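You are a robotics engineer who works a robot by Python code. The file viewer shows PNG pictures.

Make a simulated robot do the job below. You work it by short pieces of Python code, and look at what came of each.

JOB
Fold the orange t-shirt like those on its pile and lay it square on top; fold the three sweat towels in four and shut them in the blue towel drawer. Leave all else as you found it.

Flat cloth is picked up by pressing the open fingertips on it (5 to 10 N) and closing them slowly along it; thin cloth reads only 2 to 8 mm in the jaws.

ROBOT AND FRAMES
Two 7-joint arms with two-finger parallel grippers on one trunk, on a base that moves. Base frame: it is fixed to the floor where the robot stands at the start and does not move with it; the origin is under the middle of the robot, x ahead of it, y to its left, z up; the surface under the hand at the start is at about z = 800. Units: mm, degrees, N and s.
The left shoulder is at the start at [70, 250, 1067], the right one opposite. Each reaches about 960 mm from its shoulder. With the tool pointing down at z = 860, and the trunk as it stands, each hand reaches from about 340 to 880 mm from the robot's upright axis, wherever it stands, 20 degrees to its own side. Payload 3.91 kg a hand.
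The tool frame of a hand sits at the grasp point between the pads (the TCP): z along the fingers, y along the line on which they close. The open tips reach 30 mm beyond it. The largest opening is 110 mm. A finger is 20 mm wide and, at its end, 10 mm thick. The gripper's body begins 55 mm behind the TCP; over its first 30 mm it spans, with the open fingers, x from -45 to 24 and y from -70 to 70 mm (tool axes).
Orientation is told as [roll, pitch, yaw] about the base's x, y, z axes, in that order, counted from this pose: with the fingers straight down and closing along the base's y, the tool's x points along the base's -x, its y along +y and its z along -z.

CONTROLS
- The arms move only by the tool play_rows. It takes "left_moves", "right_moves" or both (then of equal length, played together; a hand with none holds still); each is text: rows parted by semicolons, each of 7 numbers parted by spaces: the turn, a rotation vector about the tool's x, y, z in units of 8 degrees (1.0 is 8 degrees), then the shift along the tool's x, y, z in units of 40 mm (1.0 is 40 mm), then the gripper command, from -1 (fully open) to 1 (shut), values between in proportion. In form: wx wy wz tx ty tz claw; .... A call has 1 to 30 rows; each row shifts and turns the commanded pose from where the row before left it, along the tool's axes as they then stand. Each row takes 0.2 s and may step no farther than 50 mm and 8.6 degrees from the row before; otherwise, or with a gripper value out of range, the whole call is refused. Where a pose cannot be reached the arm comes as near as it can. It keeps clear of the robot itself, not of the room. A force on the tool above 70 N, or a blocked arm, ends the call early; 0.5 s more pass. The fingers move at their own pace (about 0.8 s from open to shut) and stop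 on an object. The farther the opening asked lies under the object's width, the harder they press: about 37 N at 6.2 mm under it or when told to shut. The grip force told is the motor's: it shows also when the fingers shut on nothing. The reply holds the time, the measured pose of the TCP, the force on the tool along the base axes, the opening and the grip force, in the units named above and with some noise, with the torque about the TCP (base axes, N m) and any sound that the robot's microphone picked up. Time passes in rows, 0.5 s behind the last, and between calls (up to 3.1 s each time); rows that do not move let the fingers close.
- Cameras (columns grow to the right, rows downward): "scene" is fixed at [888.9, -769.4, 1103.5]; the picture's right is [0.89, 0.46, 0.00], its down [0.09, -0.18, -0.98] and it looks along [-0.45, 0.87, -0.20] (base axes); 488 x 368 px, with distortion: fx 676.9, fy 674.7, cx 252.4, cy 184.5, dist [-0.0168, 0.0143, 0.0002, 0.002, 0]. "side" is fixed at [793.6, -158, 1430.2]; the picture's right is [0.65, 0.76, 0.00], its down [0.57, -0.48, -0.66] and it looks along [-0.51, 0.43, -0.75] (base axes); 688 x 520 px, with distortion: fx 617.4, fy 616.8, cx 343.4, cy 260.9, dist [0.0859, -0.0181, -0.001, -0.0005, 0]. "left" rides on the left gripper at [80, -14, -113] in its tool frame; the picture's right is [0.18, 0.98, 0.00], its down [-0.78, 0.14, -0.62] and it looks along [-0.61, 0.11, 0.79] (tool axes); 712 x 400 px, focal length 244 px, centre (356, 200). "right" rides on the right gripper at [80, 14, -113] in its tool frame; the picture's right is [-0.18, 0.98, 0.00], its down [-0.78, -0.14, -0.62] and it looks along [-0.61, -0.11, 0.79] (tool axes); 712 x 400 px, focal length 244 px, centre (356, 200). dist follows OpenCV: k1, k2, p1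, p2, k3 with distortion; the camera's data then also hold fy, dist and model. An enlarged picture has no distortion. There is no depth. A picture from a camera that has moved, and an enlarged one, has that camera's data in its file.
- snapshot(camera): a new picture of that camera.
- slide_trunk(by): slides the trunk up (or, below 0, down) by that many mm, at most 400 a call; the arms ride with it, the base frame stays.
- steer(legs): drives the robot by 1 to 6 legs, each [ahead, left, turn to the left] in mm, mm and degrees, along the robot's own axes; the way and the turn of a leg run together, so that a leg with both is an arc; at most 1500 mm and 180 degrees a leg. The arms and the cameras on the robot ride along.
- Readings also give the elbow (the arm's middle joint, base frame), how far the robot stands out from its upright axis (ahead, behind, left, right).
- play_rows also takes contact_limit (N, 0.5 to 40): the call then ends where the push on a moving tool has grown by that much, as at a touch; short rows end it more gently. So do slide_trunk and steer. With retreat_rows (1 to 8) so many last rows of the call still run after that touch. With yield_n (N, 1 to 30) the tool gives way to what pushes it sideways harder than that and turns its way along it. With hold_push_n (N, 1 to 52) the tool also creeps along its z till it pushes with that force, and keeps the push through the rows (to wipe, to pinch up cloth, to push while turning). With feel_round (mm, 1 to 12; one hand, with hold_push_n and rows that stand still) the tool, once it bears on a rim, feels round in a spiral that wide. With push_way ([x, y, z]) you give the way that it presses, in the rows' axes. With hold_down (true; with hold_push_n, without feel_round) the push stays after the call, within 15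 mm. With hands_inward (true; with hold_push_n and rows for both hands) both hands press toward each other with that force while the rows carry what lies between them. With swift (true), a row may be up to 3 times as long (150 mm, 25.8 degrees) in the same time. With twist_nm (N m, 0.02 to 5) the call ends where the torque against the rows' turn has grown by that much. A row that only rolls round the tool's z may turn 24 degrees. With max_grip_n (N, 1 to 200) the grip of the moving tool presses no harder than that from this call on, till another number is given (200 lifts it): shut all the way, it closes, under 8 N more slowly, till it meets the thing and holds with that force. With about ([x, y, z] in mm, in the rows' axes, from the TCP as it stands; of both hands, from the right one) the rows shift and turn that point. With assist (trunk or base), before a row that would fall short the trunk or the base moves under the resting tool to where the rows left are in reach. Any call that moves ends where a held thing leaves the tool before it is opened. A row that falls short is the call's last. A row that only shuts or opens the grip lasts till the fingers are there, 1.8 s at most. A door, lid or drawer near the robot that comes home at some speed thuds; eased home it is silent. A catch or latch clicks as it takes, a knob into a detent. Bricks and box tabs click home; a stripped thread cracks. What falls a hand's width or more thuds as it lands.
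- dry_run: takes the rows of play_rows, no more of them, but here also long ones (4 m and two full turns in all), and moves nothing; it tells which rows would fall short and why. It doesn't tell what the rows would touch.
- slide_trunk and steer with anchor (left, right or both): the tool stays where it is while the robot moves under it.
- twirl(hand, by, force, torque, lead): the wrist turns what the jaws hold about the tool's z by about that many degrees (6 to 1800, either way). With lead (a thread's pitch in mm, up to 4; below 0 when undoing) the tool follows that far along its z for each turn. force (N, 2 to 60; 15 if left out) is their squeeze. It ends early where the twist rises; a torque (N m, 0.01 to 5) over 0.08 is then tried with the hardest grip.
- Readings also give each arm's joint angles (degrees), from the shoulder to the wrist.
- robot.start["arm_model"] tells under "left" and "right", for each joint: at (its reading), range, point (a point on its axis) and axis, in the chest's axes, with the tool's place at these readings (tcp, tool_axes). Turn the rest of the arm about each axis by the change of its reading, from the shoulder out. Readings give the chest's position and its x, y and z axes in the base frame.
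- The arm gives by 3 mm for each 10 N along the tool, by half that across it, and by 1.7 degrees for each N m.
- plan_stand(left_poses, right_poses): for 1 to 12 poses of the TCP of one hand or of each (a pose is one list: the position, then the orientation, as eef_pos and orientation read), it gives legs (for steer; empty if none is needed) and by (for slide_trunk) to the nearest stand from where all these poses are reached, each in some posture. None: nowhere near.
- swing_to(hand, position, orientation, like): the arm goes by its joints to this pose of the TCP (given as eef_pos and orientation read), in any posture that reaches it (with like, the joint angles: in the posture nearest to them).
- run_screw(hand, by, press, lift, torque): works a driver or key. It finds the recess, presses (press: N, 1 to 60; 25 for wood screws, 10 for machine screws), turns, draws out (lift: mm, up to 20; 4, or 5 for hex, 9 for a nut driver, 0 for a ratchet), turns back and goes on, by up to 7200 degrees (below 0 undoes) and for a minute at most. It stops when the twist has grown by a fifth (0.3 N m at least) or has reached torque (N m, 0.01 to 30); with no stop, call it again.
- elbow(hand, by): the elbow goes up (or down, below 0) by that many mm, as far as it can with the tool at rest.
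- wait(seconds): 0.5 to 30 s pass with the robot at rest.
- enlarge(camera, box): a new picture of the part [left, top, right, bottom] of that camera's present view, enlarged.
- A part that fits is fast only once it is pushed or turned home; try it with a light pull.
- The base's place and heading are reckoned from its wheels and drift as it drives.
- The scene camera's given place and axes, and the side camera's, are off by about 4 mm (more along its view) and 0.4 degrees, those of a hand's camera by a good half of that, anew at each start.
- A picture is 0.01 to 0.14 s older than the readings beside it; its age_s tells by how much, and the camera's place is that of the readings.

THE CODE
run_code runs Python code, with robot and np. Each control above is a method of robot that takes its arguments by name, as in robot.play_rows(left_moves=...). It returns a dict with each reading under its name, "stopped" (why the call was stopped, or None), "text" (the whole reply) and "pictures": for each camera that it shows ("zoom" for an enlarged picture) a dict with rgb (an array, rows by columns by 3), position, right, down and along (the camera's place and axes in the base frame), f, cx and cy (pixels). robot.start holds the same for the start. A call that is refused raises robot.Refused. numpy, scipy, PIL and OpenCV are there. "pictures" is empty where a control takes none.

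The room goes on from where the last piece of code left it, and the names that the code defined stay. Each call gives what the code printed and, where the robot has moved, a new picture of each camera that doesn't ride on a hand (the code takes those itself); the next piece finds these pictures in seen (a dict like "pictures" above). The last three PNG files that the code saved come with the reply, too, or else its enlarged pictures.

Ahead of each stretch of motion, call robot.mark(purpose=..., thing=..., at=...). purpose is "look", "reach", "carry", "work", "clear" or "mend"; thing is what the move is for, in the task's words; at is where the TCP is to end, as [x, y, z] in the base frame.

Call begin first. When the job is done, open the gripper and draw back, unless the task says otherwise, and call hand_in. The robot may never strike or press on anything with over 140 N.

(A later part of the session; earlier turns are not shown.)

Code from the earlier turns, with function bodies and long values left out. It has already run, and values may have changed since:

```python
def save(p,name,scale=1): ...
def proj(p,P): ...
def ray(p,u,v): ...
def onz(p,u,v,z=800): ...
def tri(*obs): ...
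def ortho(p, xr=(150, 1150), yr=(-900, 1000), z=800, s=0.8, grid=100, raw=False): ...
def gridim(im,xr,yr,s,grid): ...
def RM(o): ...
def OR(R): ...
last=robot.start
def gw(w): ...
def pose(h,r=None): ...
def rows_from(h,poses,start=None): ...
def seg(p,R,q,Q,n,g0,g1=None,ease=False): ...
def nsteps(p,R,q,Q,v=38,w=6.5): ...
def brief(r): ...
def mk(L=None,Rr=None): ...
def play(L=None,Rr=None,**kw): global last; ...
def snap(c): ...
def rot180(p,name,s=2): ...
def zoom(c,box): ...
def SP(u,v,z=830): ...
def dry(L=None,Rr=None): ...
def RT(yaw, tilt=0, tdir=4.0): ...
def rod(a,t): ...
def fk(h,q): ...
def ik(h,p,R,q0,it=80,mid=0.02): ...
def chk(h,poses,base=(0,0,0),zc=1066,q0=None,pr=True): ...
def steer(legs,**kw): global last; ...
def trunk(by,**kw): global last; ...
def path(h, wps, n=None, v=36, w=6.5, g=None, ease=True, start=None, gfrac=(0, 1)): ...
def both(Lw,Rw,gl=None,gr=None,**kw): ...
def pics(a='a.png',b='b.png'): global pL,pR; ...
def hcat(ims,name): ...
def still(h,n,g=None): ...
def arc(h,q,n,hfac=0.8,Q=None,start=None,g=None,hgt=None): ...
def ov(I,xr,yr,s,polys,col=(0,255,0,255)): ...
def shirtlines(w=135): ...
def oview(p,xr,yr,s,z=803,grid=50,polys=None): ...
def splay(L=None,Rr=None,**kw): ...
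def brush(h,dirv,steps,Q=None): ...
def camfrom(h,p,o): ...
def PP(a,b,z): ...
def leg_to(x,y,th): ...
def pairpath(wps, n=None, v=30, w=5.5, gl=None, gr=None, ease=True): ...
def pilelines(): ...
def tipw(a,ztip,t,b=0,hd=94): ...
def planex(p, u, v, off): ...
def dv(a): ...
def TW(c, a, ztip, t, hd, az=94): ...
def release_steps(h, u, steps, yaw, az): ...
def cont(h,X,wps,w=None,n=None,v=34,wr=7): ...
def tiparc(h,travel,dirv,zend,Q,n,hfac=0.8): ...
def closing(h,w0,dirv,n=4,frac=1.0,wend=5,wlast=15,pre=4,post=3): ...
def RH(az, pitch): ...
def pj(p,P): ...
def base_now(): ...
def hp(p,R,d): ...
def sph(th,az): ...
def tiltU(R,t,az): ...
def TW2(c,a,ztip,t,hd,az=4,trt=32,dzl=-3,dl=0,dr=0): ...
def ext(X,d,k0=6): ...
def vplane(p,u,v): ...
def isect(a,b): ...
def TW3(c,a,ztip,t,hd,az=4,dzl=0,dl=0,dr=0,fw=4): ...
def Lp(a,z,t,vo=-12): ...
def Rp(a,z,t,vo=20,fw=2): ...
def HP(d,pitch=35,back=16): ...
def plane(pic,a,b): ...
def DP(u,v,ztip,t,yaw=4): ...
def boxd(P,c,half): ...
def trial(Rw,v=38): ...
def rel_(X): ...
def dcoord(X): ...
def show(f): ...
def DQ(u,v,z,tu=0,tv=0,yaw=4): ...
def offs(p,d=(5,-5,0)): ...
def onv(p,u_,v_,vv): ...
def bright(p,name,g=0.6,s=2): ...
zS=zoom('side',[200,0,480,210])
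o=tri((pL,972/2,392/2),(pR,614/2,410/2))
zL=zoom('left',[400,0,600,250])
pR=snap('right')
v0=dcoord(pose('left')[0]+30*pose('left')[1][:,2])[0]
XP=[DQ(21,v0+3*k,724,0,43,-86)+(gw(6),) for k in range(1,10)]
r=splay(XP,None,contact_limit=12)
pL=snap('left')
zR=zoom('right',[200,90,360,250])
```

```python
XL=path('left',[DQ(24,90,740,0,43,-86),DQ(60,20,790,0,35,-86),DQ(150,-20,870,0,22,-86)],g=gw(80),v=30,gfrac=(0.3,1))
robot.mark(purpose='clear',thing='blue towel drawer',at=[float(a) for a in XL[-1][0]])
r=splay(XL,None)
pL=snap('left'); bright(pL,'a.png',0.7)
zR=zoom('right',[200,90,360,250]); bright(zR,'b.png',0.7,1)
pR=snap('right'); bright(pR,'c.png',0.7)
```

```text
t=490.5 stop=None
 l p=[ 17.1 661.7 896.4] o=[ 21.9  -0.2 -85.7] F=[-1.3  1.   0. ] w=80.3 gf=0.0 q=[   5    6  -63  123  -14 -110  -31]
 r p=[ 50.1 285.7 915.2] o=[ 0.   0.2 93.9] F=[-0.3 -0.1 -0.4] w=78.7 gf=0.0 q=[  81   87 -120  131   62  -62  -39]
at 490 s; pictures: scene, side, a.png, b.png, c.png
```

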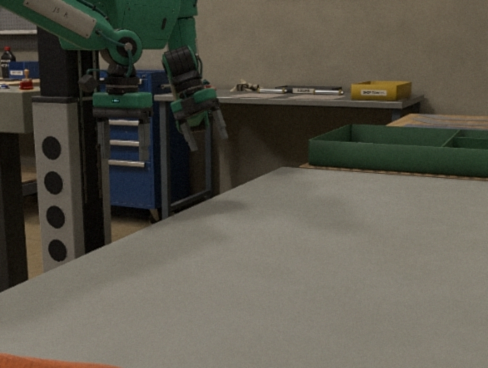

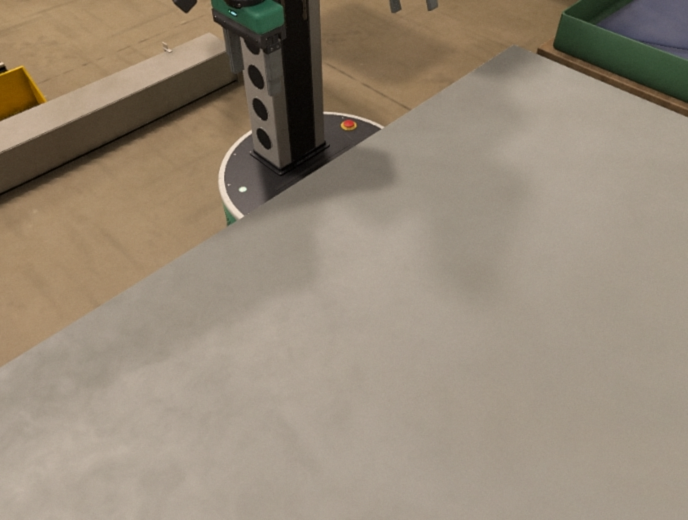

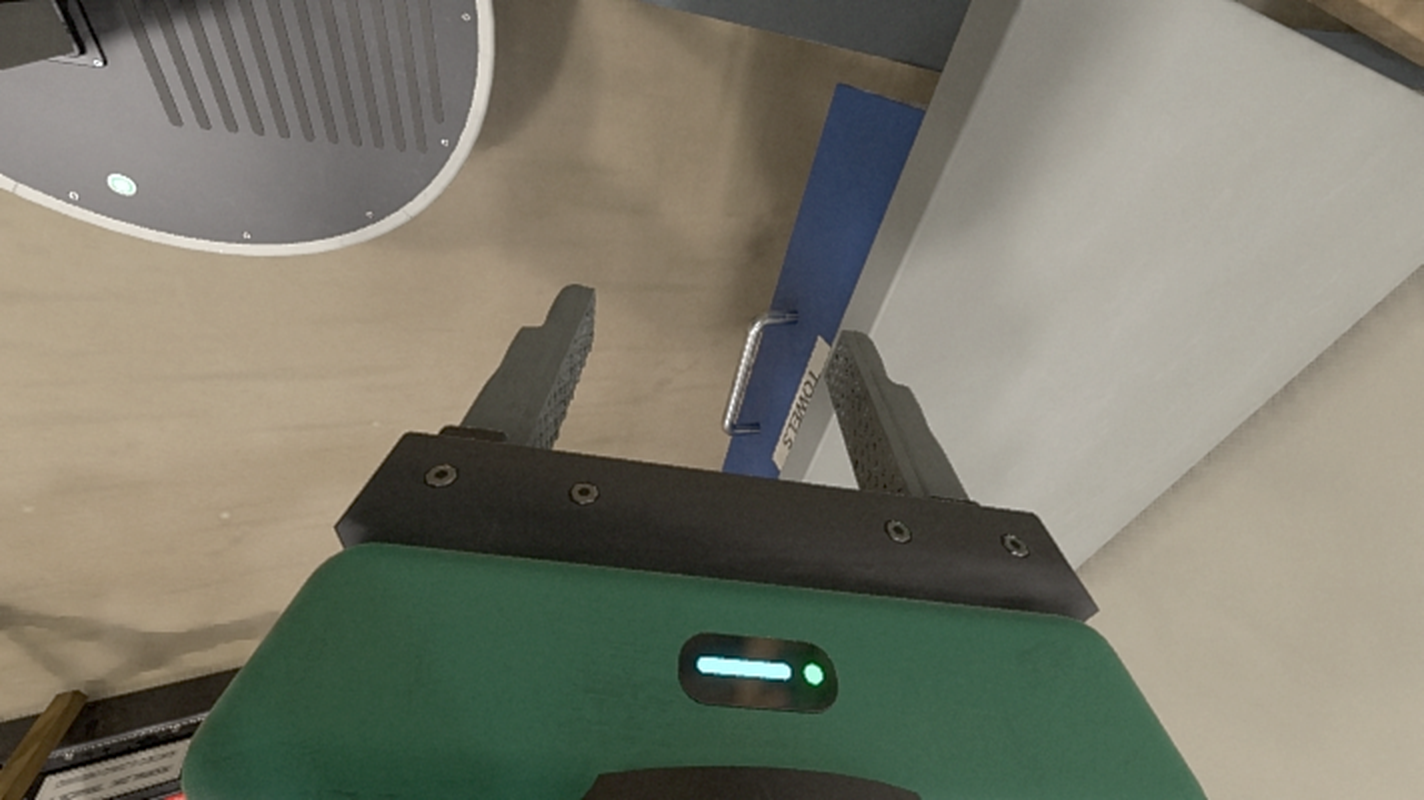

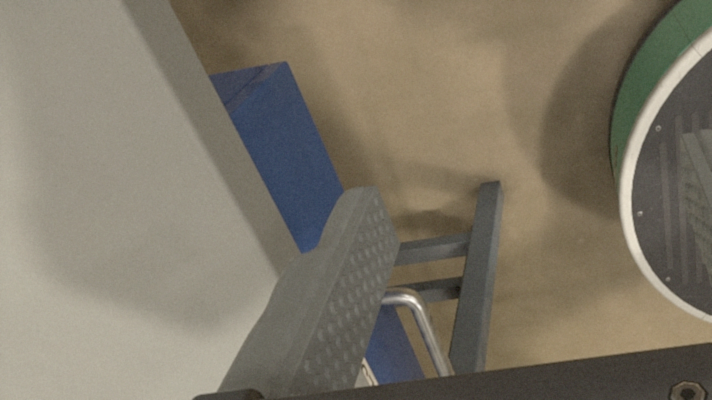

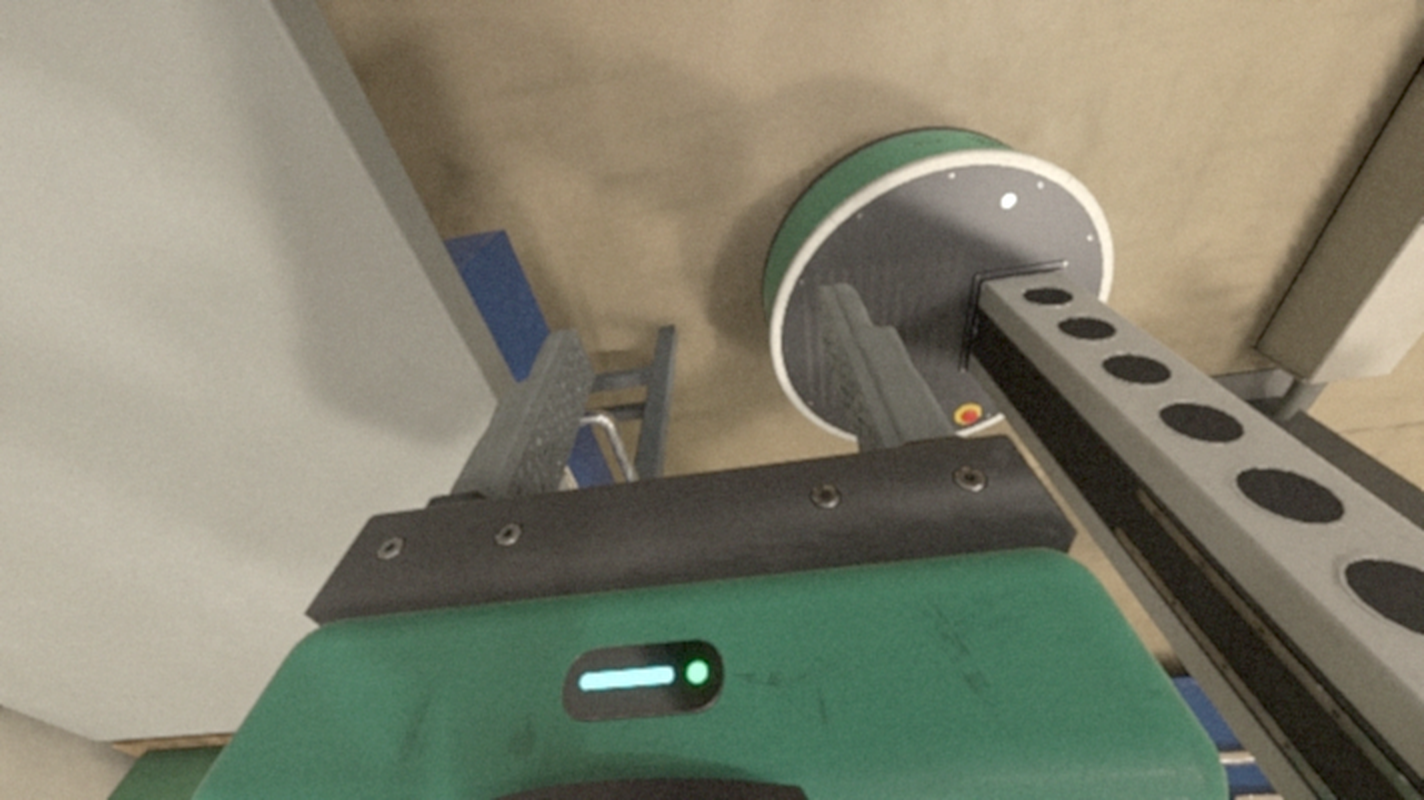

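```python
o=tri((pL,730/2,428/2),(pR,606/2,421/2)); print('handle right bend',np.round(o[0]),np.round(dcoord(o[0])),o[1],' shut bar v:',np.round(dcoord(np.array([160,524,702.]))))
for b in [(755,328),(730,425)]: print(np.round(dcoord(onz(pL,b[0]/2,b[1]/2,702))))
zG=zoom('right',[215,108,265,138]); bright(zG,'a.png',0.6,1)
print(last['left_gripper_width'],last['right_gripper_width'],last['left_contact_force'],last['right_contact_force'])
```

```text
handle right bend [164. 464. 710.] [102. -58. 710.] [2.1532952670537746, 2.1532952670538554]  shut bar v: [103.   2. 702.]
[107.  43. 702.]
[109. -63. 702.]
80.3 78.7 [-1.3, 1.0, 0.0] [-0.3, -0.1, -0.4]
at 490 s; pictures: a.png
```

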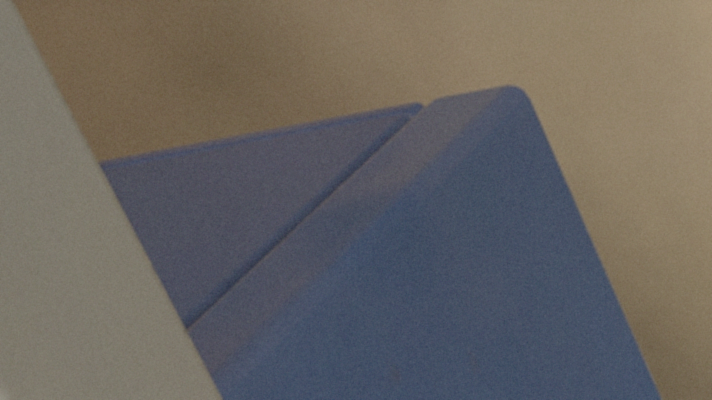

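Request:
hand_in()

```text
Handed in.
```

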